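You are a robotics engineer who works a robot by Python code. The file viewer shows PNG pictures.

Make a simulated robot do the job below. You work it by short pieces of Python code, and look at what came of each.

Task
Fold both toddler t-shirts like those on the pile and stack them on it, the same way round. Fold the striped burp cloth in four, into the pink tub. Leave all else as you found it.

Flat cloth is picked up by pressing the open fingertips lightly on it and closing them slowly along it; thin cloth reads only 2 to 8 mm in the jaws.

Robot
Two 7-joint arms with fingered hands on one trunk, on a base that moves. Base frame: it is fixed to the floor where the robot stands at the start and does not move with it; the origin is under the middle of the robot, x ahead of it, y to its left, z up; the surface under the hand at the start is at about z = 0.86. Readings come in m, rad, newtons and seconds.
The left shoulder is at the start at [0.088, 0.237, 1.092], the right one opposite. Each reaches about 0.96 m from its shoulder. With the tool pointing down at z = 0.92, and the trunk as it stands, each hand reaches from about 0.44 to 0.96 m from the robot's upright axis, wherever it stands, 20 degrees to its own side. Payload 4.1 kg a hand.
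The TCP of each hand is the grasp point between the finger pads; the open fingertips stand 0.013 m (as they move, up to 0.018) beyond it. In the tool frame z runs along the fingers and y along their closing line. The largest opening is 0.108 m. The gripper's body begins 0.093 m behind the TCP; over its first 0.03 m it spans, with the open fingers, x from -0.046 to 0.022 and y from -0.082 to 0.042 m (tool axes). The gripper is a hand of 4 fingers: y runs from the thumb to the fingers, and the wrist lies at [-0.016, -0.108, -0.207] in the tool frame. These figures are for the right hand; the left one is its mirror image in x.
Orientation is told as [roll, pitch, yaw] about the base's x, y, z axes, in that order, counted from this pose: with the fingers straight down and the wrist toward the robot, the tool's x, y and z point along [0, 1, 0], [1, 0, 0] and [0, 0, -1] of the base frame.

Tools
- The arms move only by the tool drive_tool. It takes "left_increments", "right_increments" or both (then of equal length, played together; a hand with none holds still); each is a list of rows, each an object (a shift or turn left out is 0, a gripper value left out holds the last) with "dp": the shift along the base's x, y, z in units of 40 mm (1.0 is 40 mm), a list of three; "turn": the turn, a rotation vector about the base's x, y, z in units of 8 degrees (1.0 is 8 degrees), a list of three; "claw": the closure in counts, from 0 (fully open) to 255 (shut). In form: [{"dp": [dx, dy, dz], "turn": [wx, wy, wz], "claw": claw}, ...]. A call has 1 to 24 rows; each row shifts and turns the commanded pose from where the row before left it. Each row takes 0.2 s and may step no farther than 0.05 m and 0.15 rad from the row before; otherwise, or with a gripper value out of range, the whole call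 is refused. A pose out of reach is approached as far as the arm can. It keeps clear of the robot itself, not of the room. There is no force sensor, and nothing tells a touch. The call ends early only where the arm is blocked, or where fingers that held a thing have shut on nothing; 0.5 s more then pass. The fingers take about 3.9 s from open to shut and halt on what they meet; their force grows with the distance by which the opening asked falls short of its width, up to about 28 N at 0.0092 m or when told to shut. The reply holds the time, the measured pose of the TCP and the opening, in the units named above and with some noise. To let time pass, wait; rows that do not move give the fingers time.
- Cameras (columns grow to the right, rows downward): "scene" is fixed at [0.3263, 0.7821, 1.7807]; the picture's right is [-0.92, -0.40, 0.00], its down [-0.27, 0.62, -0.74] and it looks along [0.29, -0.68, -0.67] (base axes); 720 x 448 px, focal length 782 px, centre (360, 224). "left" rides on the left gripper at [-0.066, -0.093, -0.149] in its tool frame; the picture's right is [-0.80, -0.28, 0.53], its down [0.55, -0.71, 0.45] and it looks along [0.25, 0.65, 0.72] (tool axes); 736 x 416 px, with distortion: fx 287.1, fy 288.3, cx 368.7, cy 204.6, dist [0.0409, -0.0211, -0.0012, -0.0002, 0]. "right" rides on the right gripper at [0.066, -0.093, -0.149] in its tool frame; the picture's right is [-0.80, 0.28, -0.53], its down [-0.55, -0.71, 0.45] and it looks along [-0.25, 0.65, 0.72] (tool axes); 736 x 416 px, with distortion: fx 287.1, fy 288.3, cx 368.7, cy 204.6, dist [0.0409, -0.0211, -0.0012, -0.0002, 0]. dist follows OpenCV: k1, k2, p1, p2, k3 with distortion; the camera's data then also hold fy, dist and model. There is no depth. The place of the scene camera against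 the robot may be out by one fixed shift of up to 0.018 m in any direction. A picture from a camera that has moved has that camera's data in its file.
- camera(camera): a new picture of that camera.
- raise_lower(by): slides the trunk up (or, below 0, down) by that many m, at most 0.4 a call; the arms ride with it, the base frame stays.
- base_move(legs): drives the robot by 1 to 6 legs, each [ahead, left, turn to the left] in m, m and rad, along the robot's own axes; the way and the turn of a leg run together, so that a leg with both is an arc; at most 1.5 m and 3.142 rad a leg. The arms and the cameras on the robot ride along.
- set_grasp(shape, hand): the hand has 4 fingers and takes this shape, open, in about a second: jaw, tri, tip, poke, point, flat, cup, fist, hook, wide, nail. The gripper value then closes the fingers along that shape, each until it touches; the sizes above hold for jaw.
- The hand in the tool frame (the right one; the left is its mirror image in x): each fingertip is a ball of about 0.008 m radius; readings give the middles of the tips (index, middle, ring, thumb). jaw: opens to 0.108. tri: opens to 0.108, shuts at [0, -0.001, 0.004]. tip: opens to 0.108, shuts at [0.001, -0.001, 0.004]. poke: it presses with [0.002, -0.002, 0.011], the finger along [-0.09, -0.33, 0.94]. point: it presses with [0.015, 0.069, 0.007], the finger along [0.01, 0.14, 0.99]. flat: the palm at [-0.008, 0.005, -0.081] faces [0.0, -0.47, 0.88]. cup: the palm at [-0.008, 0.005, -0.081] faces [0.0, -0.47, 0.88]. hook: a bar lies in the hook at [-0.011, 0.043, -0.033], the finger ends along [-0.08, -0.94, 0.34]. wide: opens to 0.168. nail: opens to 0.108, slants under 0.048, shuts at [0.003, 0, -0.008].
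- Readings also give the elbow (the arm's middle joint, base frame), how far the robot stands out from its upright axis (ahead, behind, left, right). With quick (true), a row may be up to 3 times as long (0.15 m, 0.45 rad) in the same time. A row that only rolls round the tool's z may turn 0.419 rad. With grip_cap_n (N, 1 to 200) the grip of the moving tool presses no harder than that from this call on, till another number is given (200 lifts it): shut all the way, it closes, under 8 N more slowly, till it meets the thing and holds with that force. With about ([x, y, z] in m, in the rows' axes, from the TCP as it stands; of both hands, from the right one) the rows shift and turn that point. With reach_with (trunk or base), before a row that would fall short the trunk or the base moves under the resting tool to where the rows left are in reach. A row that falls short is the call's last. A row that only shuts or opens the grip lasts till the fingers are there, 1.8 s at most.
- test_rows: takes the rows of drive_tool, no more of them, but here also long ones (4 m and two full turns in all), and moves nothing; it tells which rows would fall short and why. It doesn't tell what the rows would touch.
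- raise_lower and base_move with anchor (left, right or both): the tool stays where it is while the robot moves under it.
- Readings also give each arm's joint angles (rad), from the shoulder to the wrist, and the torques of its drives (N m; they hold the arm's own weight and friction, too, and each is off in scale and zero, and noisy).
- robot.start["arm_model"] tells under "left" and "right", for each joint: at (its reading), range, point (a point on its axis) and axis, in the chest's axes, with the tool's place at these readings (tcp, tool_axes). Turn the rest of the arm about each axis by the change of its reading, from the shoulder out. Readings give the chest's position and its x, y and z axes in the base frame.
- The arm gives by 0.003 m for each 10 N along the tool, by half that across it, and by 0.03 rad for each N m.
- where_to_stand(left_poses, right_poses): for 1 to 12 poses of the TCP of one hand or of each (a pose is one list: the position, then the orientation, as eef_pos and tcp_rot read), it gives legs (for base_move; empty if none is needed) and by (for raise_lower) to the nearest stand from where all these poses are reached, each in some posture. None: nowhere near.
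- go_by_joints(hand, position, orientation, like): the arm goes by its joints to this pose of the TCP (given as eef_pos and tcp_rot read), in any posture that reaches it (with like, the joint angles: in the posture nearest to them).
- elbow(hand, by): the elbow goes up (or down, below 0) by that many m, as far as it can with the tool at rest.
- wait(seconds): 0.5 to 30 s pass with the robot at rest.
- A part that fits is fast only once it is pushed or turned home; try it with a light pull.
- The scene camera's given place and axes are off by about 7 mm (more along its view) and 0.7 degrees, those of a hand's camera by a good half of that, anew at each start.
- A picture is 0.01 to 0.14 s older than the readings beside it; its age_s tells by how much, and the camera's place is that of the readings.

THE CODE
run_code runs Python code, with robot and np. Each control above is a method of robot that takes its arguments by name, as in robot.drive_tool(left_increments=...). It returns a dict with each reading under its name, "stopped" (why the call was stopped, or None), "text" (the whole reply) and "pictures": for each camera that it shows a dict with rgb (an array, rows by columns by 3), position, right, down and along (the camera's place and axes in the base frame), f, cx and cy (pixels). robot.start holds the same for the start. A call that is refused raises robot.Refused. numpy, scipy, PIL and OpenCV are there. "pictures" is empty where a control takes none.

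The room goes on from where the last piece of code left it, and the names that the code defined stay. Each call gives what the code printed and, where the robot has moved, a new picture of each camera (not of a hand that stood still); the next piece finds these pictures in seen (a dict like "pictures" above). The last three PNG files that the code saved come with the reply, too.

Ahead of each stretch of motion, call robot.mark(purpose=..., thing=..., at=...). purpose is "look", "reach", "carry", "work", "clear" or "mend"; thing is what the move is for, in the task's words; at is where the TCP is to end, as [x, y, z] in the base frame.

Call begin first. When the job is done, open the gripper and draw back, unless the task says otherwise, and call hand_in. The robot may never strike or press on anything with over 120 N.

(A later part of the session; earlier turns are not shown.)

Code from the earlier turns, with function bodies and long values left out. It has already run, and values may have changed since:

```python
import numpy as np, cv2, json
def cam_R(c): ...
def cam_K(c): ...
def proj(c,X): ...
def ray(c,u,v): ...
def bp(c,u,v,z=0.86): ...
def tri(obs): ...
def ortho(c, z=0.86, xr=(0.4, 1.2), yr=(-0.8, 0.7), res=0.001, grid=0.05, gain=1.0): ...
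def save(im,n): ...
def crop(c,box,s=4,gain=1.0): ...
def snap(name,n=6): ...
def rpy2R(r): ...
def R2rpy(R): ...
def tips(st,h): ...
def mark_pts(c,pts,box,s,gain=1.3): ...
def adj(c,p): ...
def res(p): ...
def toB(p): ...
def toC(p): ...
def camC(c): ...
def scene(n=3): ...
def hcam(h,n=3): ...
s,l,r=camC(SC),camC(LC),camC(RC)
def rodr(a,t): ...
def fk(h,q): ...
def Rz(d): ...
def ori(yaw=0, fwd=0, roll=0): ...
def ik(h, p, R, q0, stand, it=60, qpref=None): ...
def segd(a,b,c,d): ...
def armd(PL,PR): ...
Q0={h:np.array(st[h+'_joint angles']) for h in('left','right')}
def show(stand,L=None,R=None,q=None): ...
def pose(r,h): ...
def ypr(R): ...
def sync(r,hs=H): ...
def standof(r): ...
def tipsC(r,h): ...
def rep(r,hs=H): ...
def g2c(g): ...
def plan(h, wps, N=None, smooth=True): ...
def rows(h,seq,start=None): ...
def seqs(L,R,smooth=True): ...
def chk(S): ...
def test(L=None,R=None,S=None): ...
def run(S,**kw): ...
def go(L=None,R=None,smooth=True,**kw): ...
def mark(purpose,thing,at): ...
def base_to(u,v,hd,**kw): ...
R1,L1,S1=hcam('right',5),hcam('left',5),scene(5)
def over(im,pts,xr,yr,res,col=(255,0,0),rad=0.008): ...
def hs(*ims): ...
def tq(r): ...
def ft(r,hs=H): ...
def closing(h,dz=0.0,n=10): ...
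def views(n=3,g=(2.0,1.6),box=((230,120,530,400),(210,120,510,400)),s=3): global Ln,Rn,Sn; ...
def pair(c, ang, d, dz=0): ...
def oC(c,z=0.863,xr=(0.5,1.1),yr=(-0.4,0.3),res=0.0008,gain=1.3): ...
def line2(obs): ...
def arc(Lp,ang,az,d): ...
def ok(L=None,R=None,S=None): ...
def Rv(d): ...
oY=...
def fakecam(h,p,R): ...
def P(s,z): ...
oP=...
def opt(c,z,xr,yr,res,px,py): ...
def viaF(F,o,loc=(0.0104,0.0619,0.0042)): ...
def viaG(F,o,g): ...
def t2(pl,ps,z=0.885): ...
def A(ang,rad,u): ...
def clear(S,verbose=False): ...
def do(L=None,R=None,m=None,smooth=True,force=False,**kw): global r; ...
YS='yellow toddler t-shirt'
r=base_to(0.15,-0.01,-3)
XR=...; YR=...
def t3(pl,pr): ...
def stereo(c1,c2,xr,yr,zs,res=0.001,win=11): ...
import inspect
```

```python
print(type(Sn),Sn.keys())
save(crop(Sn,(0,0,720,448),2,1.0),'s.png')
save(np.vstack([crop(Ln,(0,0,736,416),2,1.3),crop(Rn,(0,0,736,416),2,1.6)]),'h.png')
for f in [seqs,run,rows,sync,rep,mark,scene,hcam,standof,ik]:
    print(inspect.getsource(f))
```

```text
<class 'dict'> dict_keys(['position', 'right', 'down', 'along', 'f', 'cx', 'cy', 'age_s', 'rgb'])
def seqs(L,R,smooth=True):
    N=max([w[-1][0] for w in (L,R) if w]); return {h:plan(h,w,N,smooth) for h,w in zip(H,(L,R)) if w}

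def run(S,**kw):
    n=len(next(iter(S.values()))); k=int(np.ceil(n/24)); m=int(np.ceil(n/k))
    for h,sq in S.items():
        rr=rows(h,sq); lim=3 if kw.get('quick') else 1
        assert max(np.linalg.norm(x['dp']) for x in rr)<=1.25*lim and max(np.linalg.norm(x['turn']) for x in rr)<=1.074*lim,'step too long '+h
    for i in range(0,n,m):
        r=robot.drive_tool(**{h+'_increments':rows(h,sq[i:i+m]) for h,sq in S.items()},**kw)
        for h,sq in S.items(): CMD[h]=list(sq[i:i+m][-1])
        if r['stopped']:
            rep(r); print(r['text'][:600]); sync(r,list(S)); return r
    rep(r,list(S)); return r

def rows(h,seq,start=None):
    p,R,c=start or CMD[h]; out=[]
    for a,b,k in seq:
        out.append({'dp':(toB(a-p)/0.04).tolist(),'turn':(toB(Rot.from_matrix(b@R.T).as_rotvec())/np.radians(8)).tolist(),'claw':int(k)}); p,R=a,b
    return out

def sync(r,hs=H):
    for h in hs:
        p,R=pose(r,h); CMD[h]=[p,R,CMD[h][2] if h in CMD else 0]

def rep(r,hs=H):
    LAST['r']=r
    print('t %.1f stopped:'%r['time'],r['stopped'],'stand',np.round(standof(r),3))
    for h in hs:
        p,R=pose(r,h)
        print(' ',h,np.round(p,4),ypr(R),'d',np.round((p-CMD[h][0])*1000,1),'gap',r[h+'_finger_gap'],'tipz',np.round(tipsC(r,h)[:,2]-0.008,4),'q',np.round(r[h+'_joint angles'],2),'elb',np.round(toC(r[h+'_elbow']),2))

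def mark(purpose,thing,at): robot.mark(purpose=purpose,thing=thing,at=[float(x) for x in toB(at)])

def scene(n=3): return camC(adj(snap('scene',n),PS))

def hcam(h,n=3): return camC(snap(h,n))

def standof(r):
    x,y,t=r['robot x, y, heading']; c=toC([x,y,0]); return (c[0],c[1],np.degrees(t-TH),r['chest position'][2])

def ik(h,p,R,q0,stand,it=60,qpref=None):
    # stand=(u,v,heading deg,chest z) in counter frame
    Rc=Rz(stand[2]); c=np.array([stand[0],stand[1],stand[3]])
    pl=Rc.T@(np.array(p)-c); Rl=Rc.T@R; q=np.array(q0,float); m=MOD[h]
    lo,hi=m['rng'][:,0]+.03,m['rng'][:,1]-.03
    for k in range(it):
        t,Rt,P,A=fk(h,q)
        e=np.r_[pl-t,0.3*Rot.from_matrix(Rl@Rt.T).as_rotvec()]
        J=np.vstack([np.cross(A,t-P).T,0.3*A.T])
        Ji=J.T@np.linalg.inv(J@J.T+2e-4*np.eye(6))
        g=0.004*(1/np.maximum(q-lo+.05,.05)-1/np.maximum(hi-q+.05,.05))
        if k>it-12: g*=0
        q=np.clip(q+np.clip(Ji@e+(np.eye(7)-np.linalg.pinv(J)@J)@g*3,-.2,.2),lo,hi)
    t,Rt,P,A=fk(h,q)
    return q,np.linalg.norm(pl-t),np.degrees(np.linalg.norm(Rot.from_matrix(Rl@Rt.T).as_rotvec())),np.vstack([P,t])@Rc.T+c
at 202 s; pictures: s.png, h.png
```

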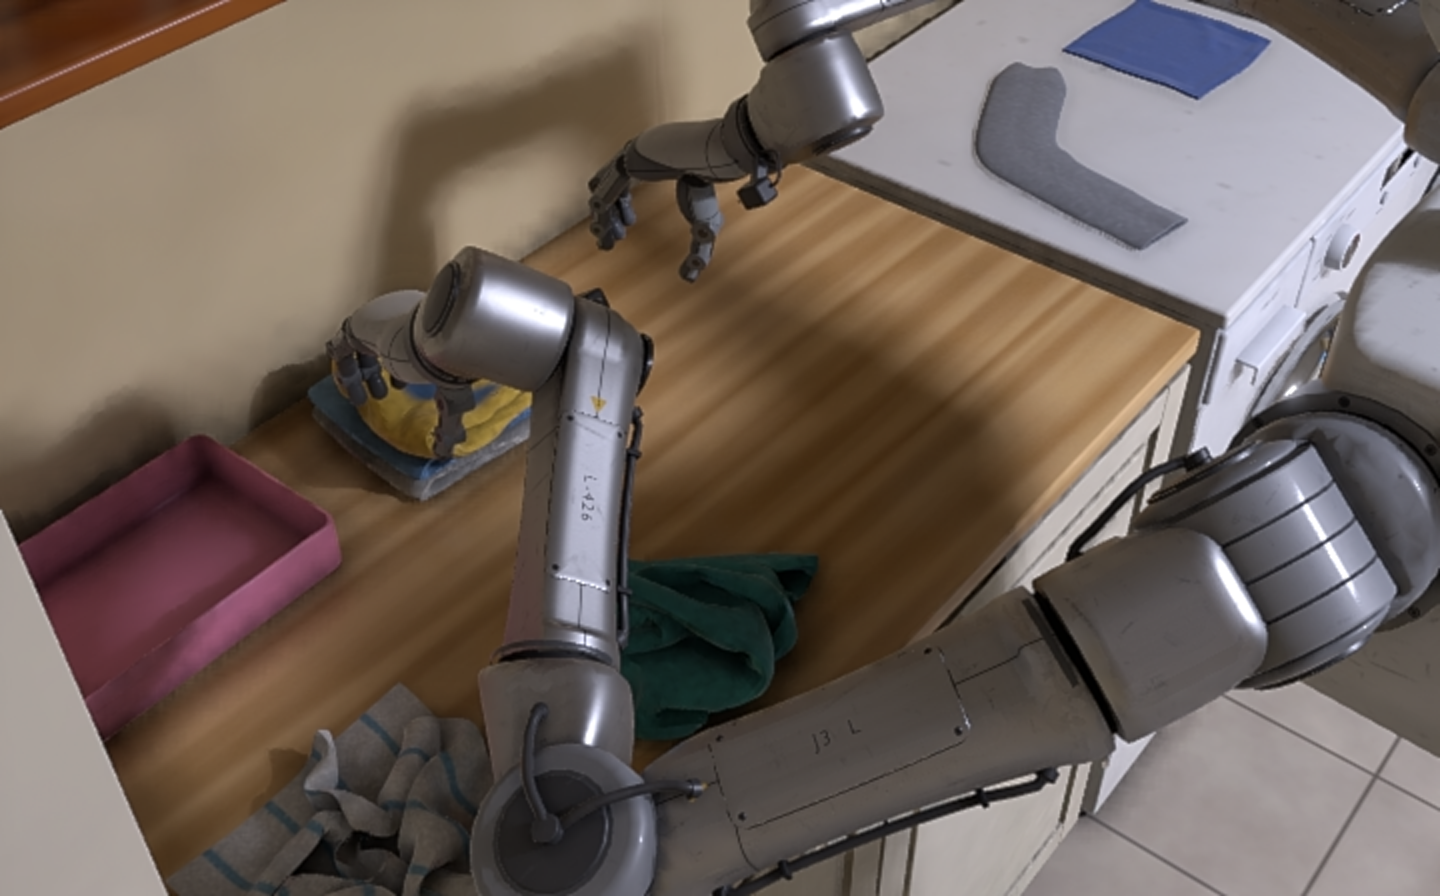

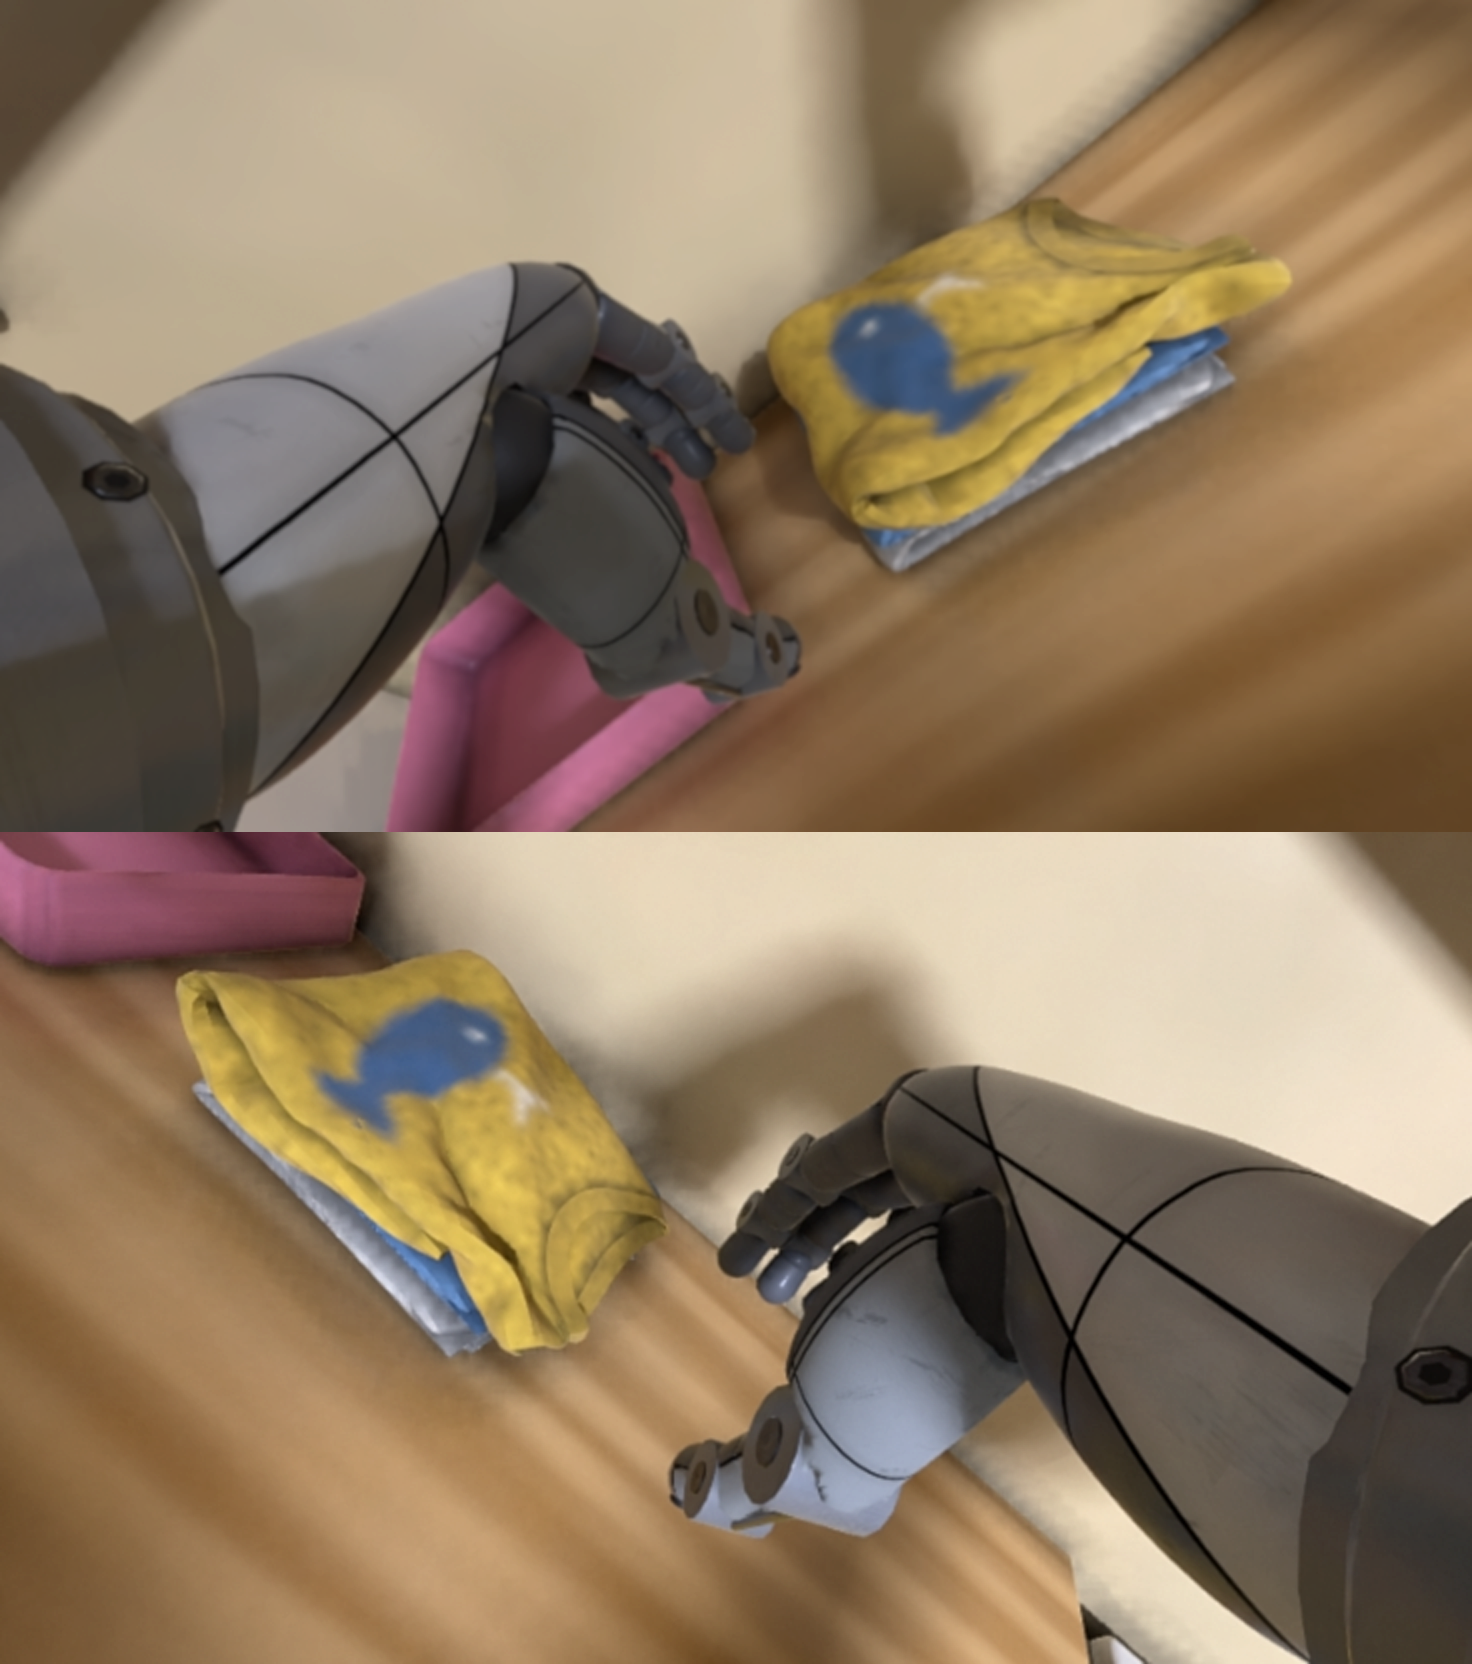

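```python
print('near corner',tri([(Ln,432,250),(Rn,99,75)]))
print('far corner',tri([(Ln,390,165),(Rn,234,62)]))
print('whale eye',tri([(Ln,435,163),(Rn,237,101)]))
print('collar far',tri([(Ln,524,100),(Rn,331,198)]))
print('collar near',tri([(Ln,624,120),(Rn,292,252)]))
print('spout',tri([(Ln,472,142),(Rn,262,134)]))
print('grey corner',tri([(Ln,448,285),(Rn,97,127),(Sn,211,251)]))
print('grey corner2',tri([(Ln,617,189),(Rn,224,262)]))
print(Q0)
```

```text
near corner (array([0.89898084, 0.23667472, 0.94152024]), [array([-0.7, -0.9]), array([-1. ,  0.8])])
far corner (array([1.01519083, 0.21830922, 0.95900981]), [array([-0.6, -0.7]), array([-0.6,  0.8])])
whale eye (array([0.98356091, 0.18188552, 0.94590718]), [array([-0.8, -1. ]), array([-0.9,  1. ])])
collar far (array([1.02913477, 0.04957972, 0.89791385]), [array([0.5, 0.6]), array([ 0.4, -0.5])])
collar near (array([0.92069434, 0.04077849, 0.89974631]), [array([-0.9, -0.8]), array([-0.7,  0.8])])
spout (array([0.97682904, 0.14190166, 0.9412254 ]), [array([-0.4, -0.5]), array([-0.4,  0.5])])
grey corner (array([0.91332799, 0.25211151, 0.86641022]), [array([-1.5,  1.4]), array([-0.8,  3. ]), array([-0.5, -1.5])])
grey corner2 (array([0.89146209, 0.08184249, 0.86627514]), [array([0.6, 0.4]), array([ 0.5, -0.4])])
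{'left': array([ 0.946,  1.265, -0.386,  2.213,  1.234, -1.698,  0.99 ]), 'right': array([ 1.473,  1.061, -0.709,  1.819, -1.869,  1.765, -2.176])}
at 202 s; pictures: none, as the robot has not moved
```

```python
do(L=[(4,(0.963,0.208,0.985),(-8,4,0),0.088),(9,(0.963,0.208,0.918),None,None),(11,(0.963,0.208,0.912),None,None),(14,None,None,None)],m=('work','yellow t-shirt'))
print(tq(r)); views(3)
```

```text
t 205.5 stopped: None stand [ 0.151 -0.011 -2.836  1.191]
  left [0.9628 0.208  0.919 ] [-8.2  3.9  0.2] d [-0.2  0.   7. ] gap 0.081 tipz [0.9101 0.9098 0.914  0.9053] q [ 0.87  0.72 -0.68  1.52  0.66 -1.21  0.66] elb [0.55 0.4  1.04]
  tq [14.91, 6.72, 3.7, 2.46, 0.57, 0.14, 0.23] [24.41, 6.25, 12.76, 0.42, 0.07, -0.36, 0.16]
None
at 206 s; pictures: scene, left, h.png
```

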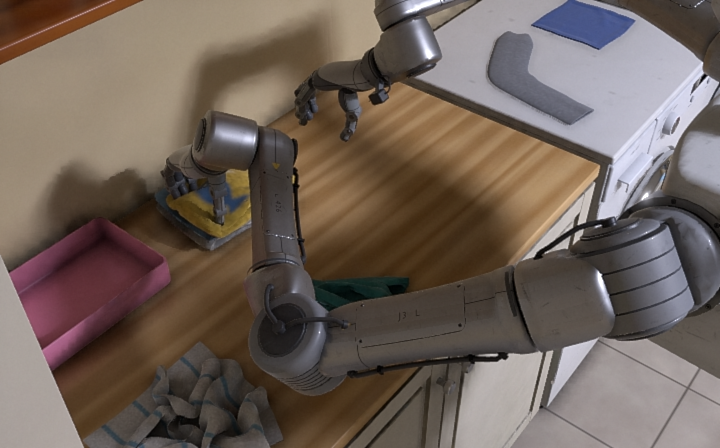

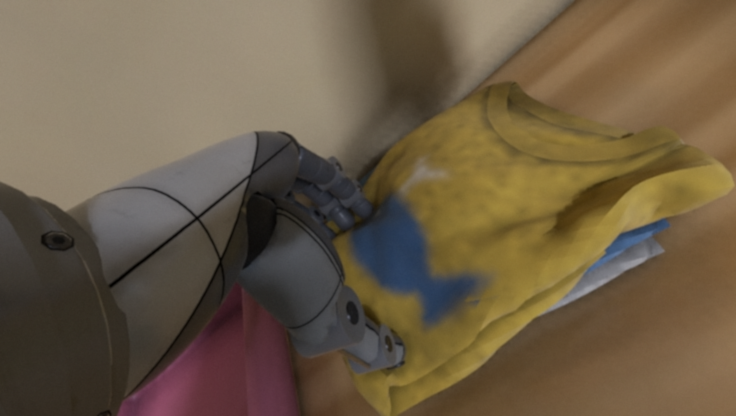

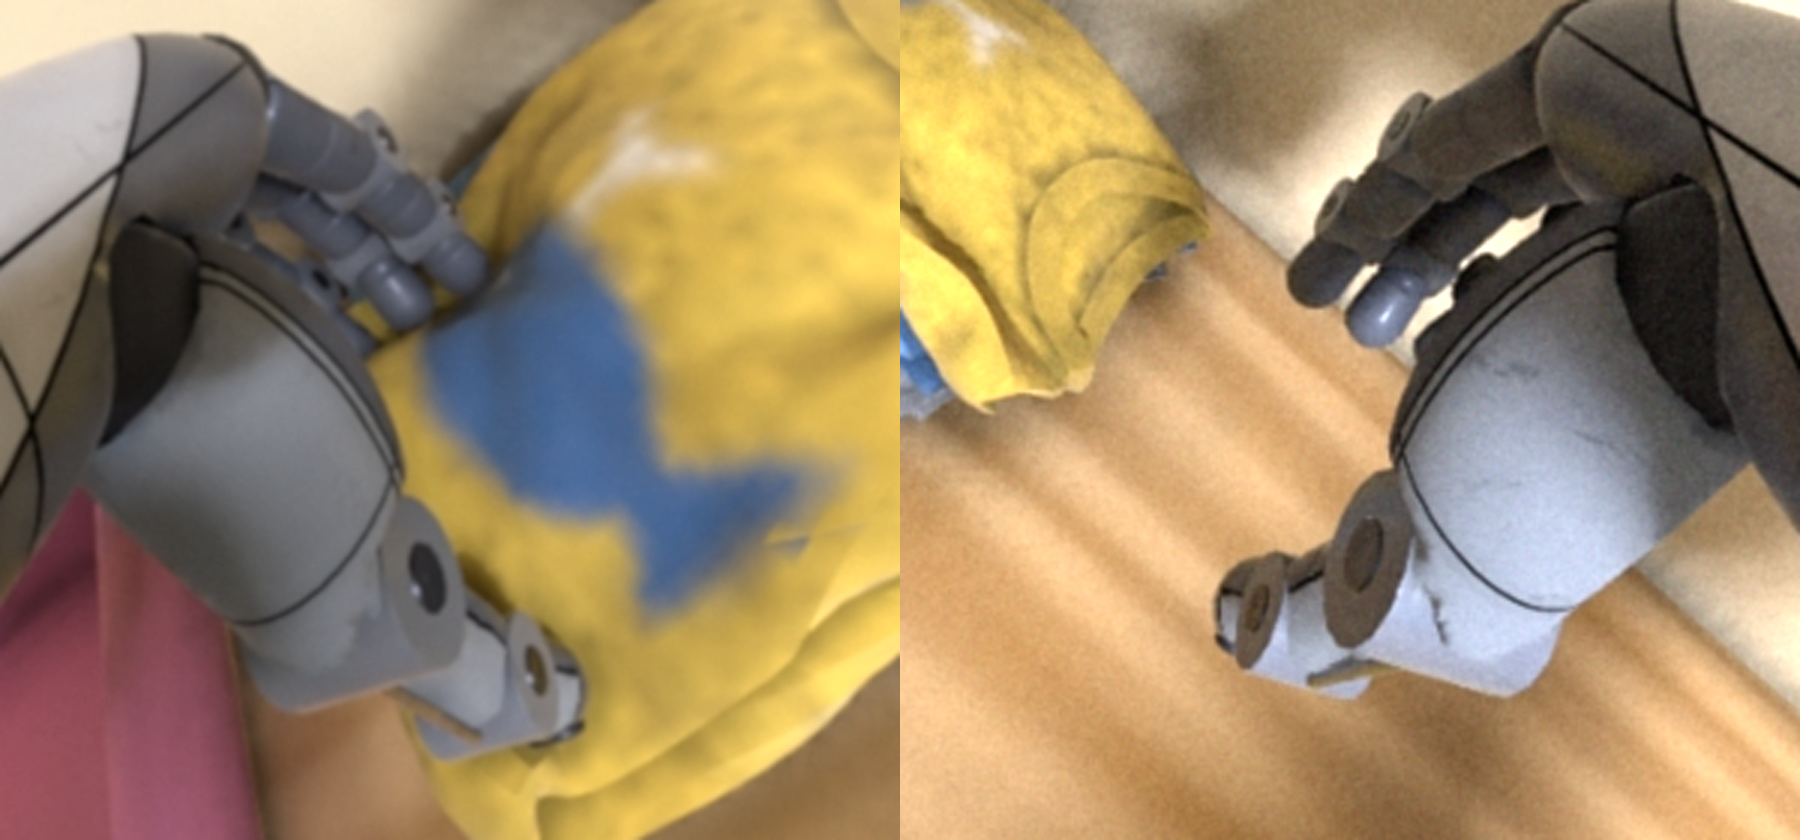

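```python
do(L=[(4,(0.963,0.208,0.965),None,None),(8,(0.89,0.245,1.01),(-8,10,0),0.06)],m=('clear','yellow t-shirt'))
views(3)
save(np.vstack([crop(Ln,(0,0,736,416),2,1.3),crop(Rn,(0,0,736,416),2,1.6)]),'h.png')
```

```text
t 209.2 stopped: None stand [ 0.151 -0.011 -2.95   1.192]
  left [0.8892 0.2443 1.01  ] [-7.9 10.1 -0.2] d [-0.8 -0.7 -0. ] gap 0.0626 tipz [1.0045 1.005  1.0081 0.9917] q [ 0.76  0.92 -0.54  1.93  0.68 -1.34  0.78] elb [0.5  0.48 1.06]
at 209 s; pictures: scene, left, h.png
```

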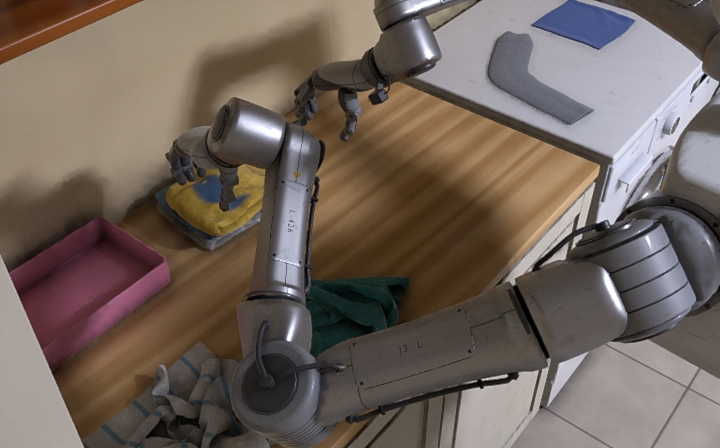

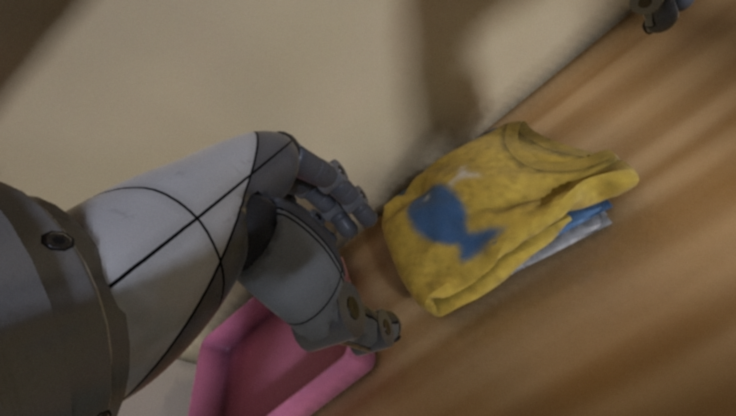

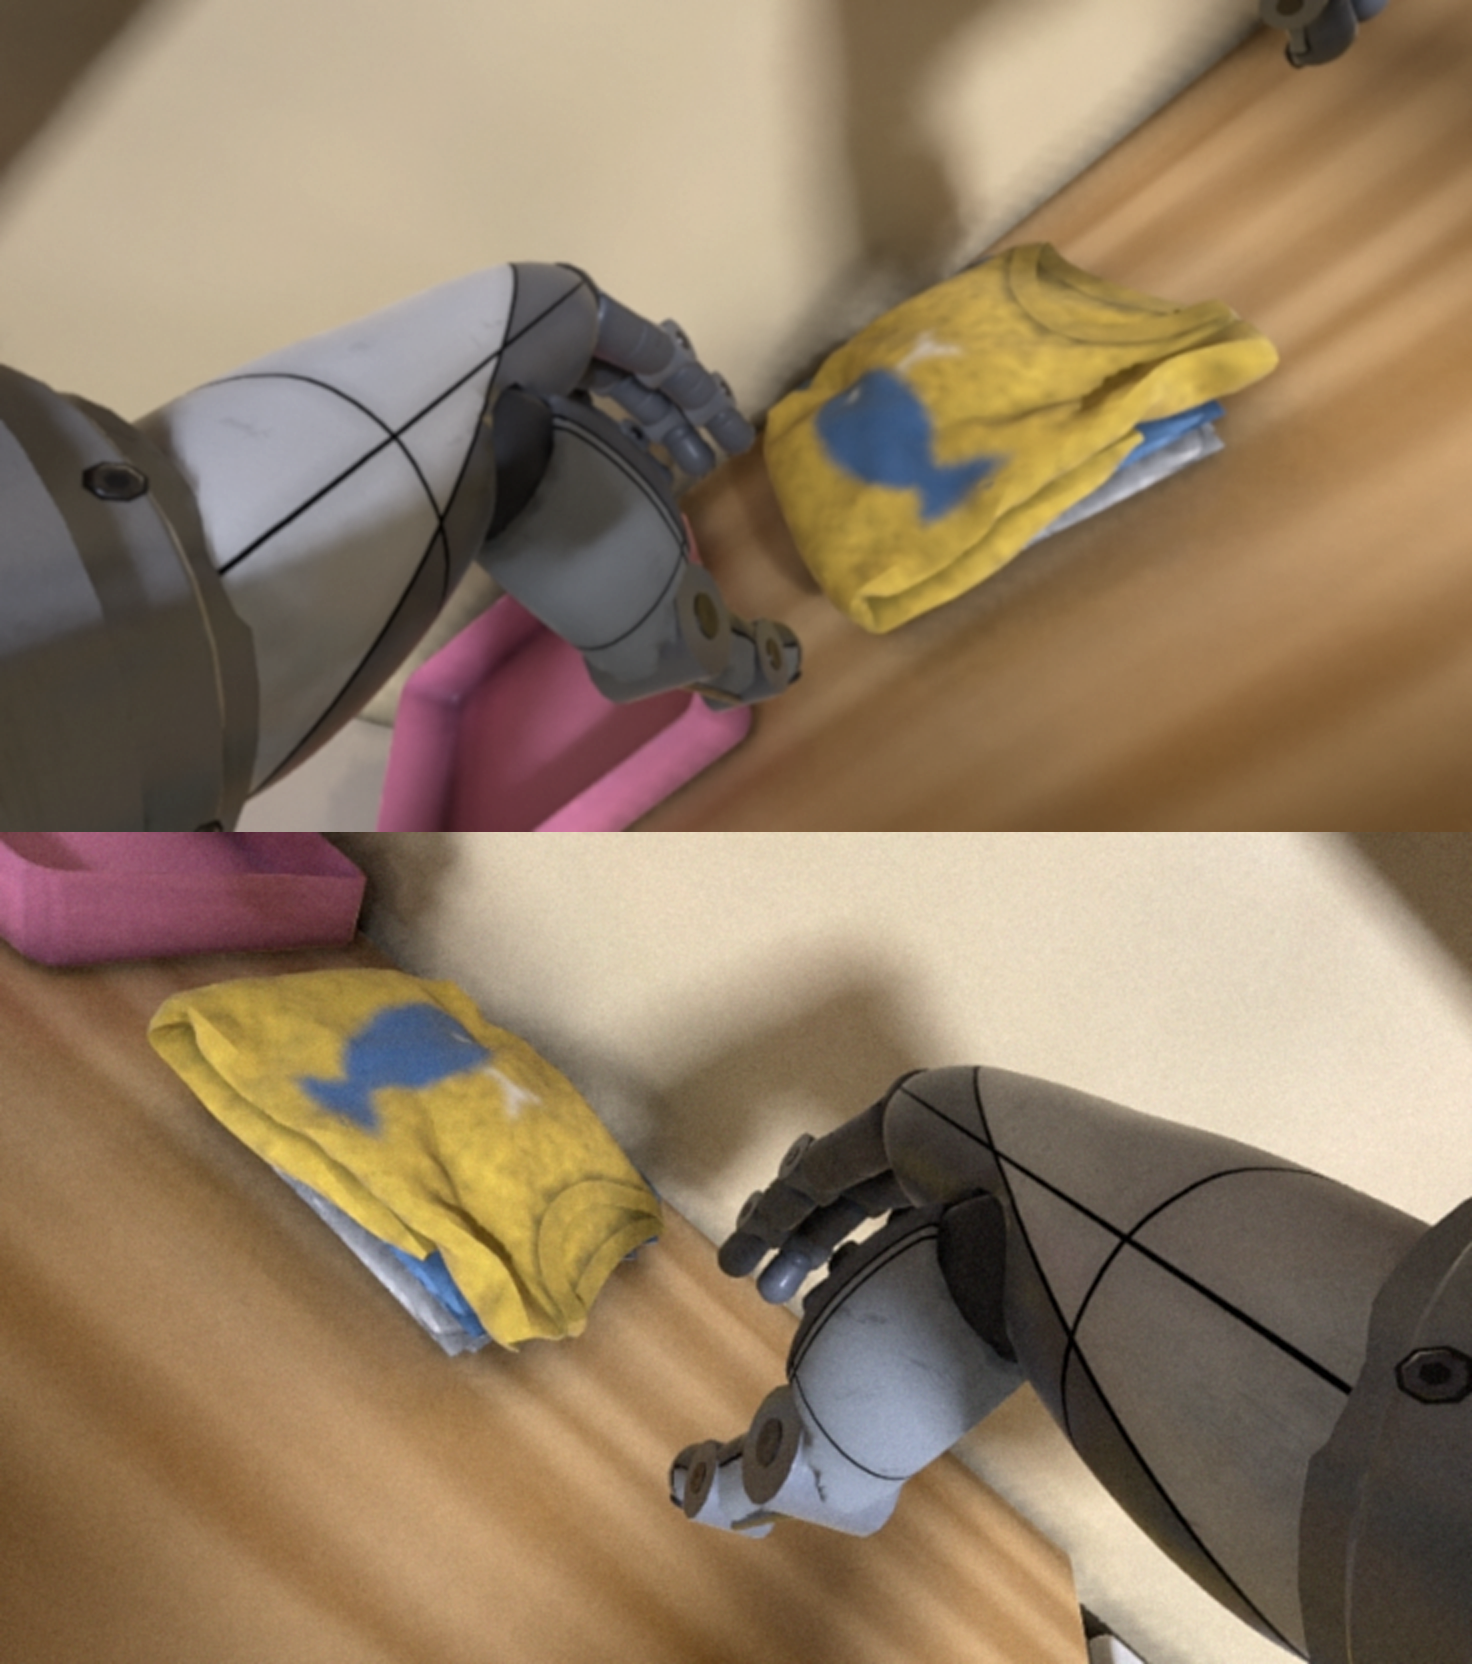

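```python
for n,a,b in [('near corner',(431,300),(93,90)),('eye',(427,197),(230,101)),('spout',(463,174),(257,134)),('collar far',(521,122),(330,198)),('collar near',(612,151),(290,250)),('tail1',(465,259),(151,125)),('tail2',(501,229),(187,148)),('shoulder near',(637,177),(254,257)),('hem near',(571,218),(213,212))]:
    p,e=tri([(Ln,*a),(Rn,*b)]); print(n,np.round(p,3),np.round(e,1).tolist())
save(hs(ortho(Ln,0.92,(0.84,1.1),(0.0,0.3),0.0005,gain=1.4),ortho(Rn,0.92,(0.84,1.1),(0.0,0.3),0.0005,gain=1.8),ortho(Sn,0.92,(0.84,1.1),(0.0,0.3),0.0005,gain=1.3)),'o.png')
```

```text
near corner [0.897 0.239 0.926] [[-0.5, -1.2], [-1.4, 0.5]]
eye [0.979 0.186 0.943] [[-0.6, -1.2], [-1.2, 0.8]]
spout [0.976 0.146 0.939] [[0.1, 0.1], [0.1, -0.0]]
collar far [1.025 0.05  0.899] [[0.1, 0.1], [0.1, -0.1]]
collar near [0.923 0.043 0.9  ] [[1.0, 1.3], [1.1, -0.9]]
tail1 [0.908 0.196 0.926] [[-0.2, -0.5], [-0.5, 0.3]]
tail2 [0.905 0.159 0.936] [[-0.6, -1.0], [-1.0, 0.6]]
shoulder near [0.886 0.061 0.91 ] [[1.5, 1.8], [1.6, -1.3]]
hem near [0.893 0.112 0.91 ] [[-0.4, -0.5], [-0.5, 0.3]]
at 209 s; pictures: o.png
```

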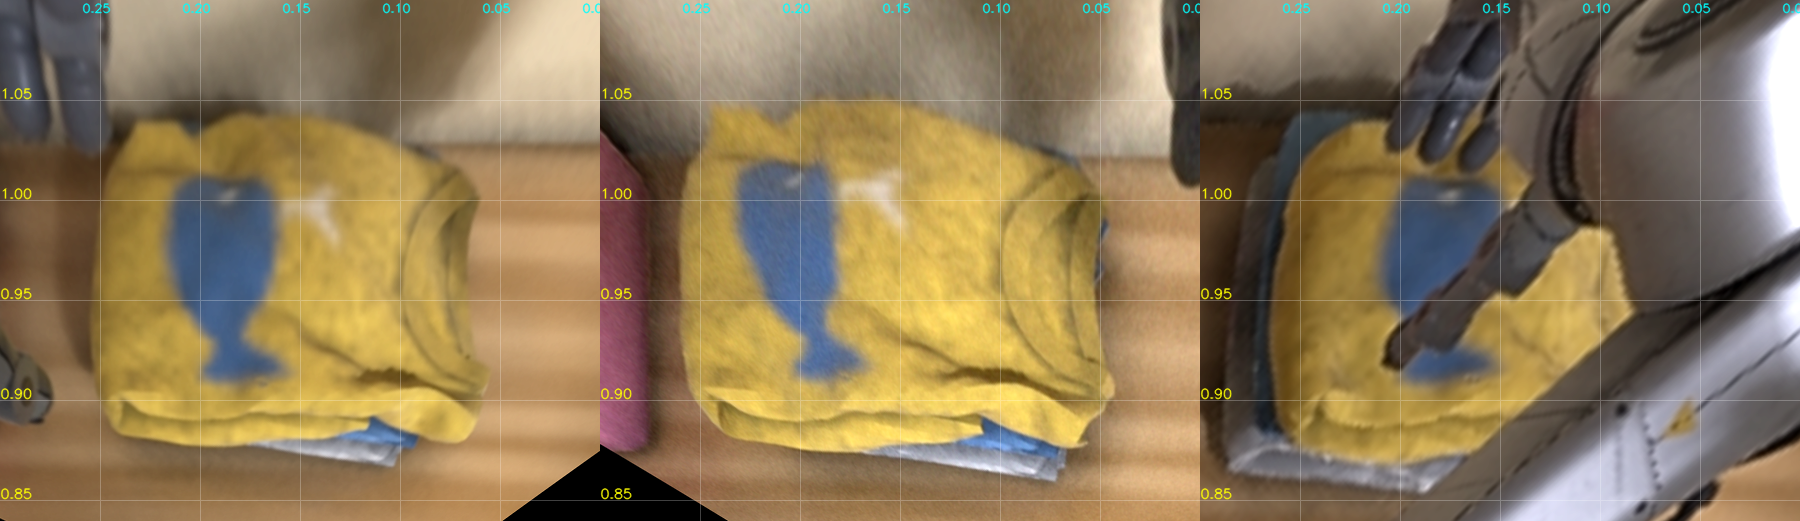

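```python
do(L=[(5,(0.968,0.158,0.975),(-8,3,0),0.045),(10,(0.968,0.158,0.921),None,None),(11,(0.968,0.158,0.917),None,None),(13,None,None,None),(17,(0.968,0.158,0.965),None,None),(22,(0.86,0.24,1.03),(-8,8,0),0.06)],m=('work','yellow t-shirt'))
views(3)
save(np.vstack([crop(Ln,(0,0,736,416),2,1.3),crop(Rn,(0,0,736,416),2,1.6)]),'h.png')
```

```text
t 214.1 stopped: None stand [ 0.151 -0.011 -2.95   1.19 ]
  left [0.859  0.2394 1.03  ] [-7.8  8.2 -0.2] d [-1.  -0.6  0. ] gap 0.0589 tipz [1.0232 1.0233 1.0268 1.0136] q [ 0.77  0.96 -0.52  2.03  0.74 -1.44  0.82] elb [0.5  0.48 1.07]
at 214 s; pictures: scene, left, h.png
```

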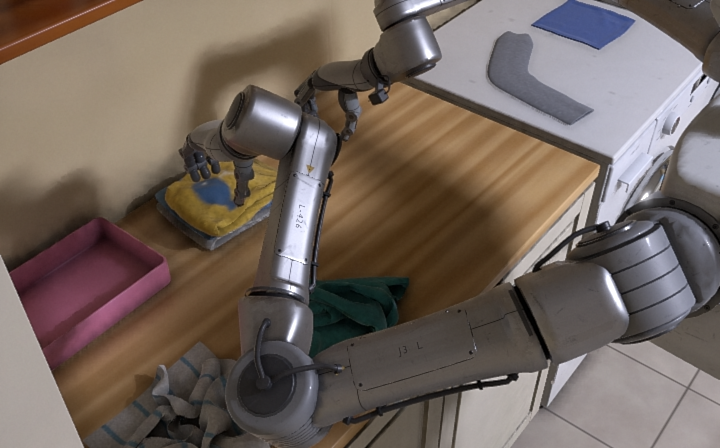

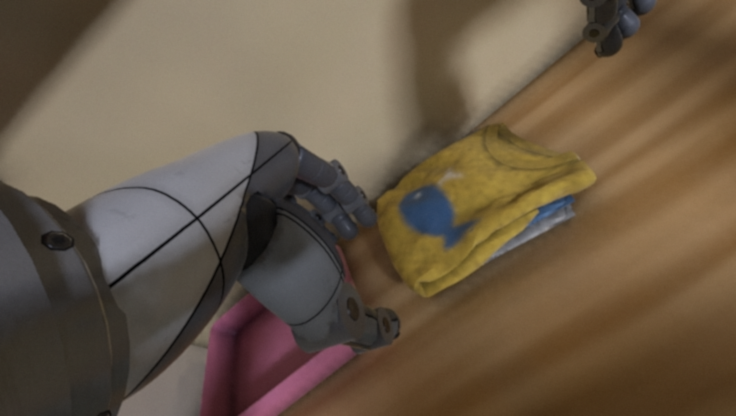

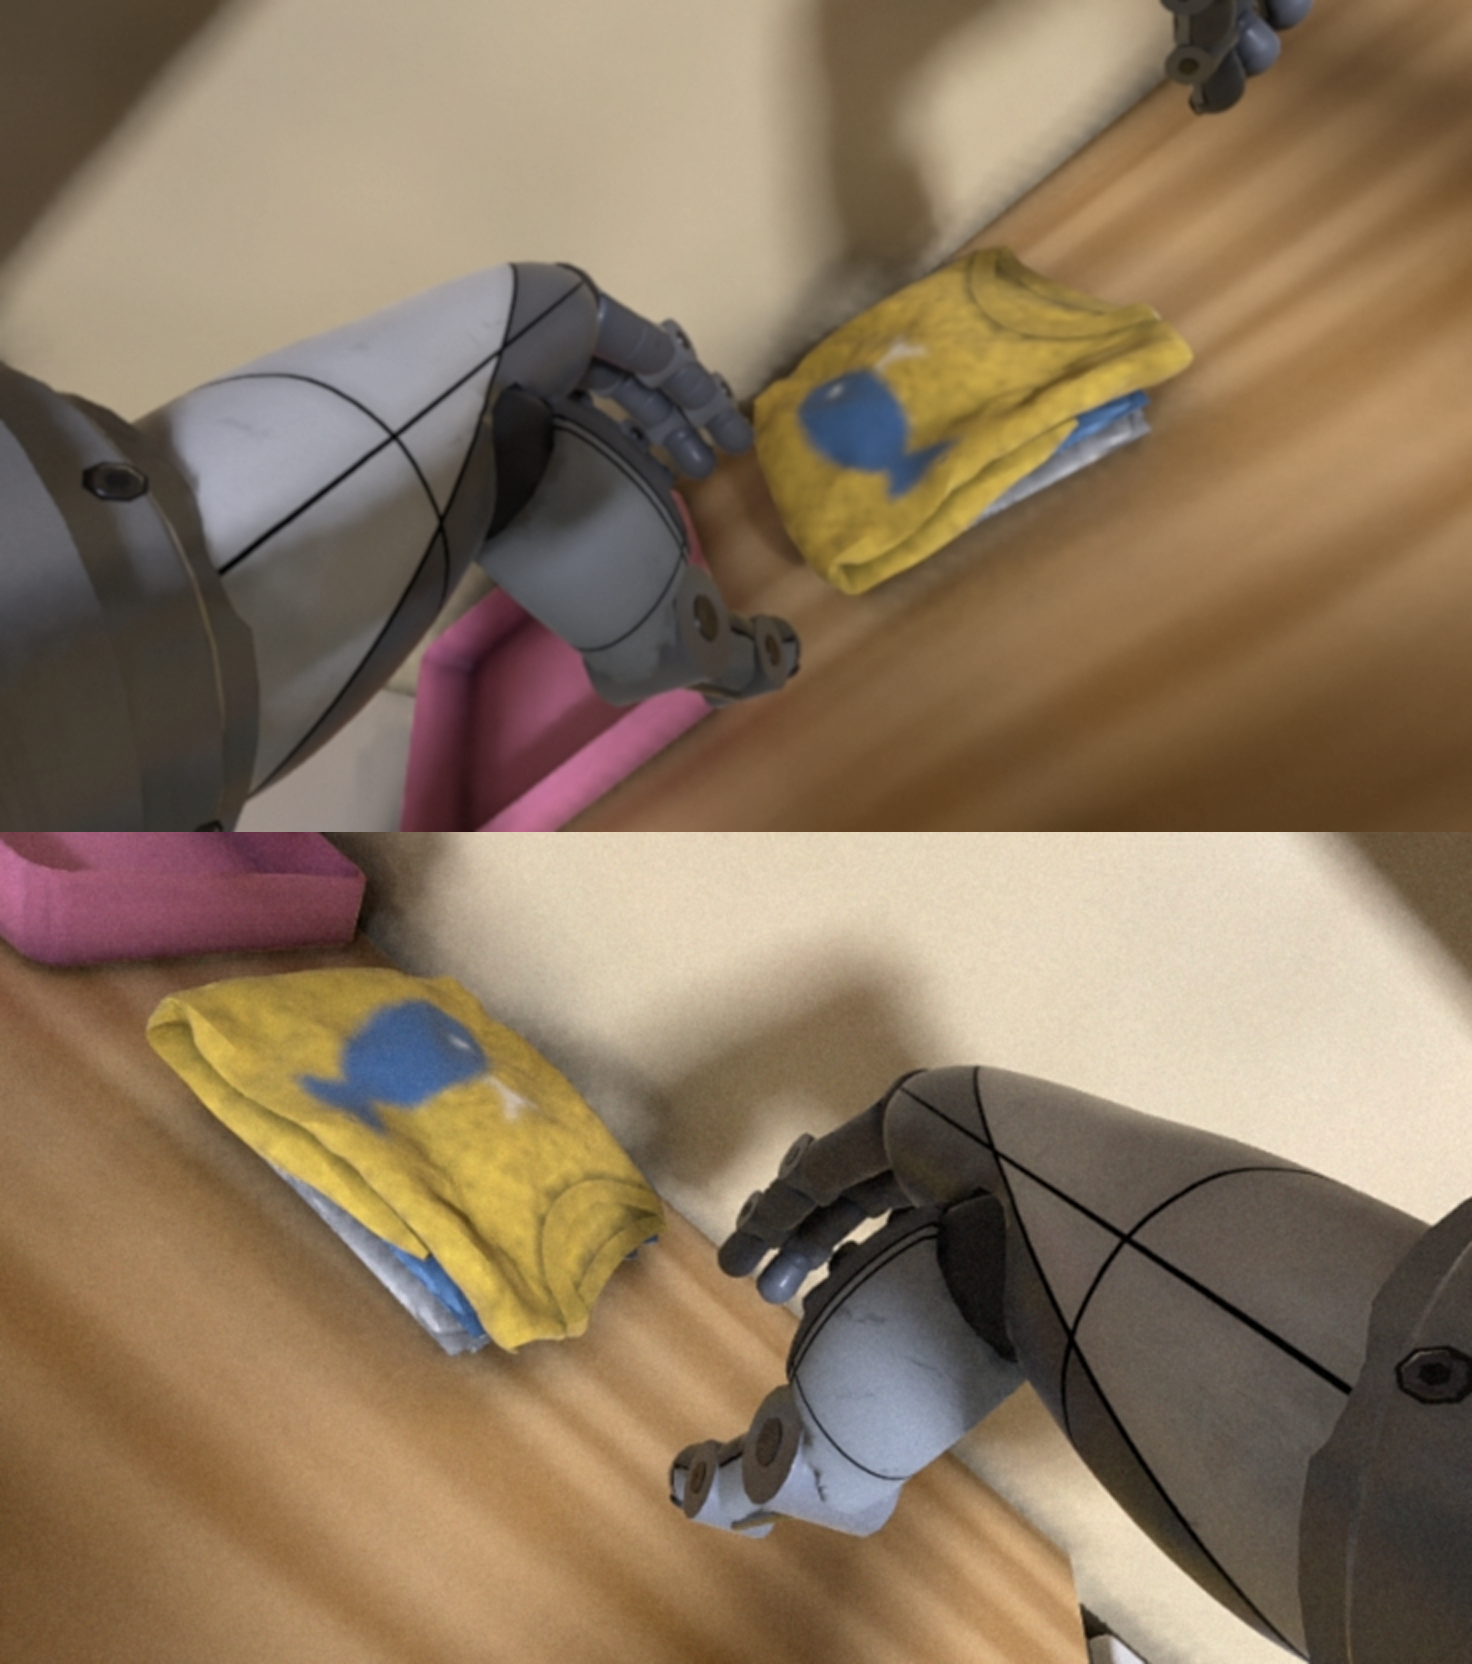

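```python
for n,a,b in [('eye',(417,196),(229,104)),('spout',(451,175),(256,136))]:
    p,e=tri([(Ln,*a),(Rn,*b)]); print(n,np.round(p,3),np.round(e,1).tolist())
def gam(im,g=0.55): return (255*(im/255.)**g).astype(np.uint8)
for nm in ['s','l','S1','L1','R1']:
    c=globals()[nm]
    print(nm,type(c), np.round(c['position'],3) if isinstance(c,dict) else '')
save(gam(crop(S1,(230,250,430,400),8,1.3)),'a.png')
save(gam(np.vstack([crop(L1,(0,0,736,416),2,1.3),crop(R1,(0,0,736,416),2,1.6)]),0.7),'b.png')
save(gam(crop(l,(0,0,736,416),2,1.3),0.7),'c.png')
```

```text
eye [0.982 0.188 0.936] [[-0.7, -1.4], [-1.5, 1.0]]
spout [0.974 0.145 0.936] [[-0.4, -0.7], [-0.7, 0.6]]
s <class 'dict'> [0.116 0.824 1.785]
l <class 'dict'> [0.407 0.386 1.206]
S1 <class 'dict'> [0.116 0.824 1.785]
L1 <class 'dict'> [0.549 0.268 1.202]
R1 <class 'dict'> [ 0.588 -0.092  1.25 ]
at 214 s; pictures: a.png, b.png, c.png
```

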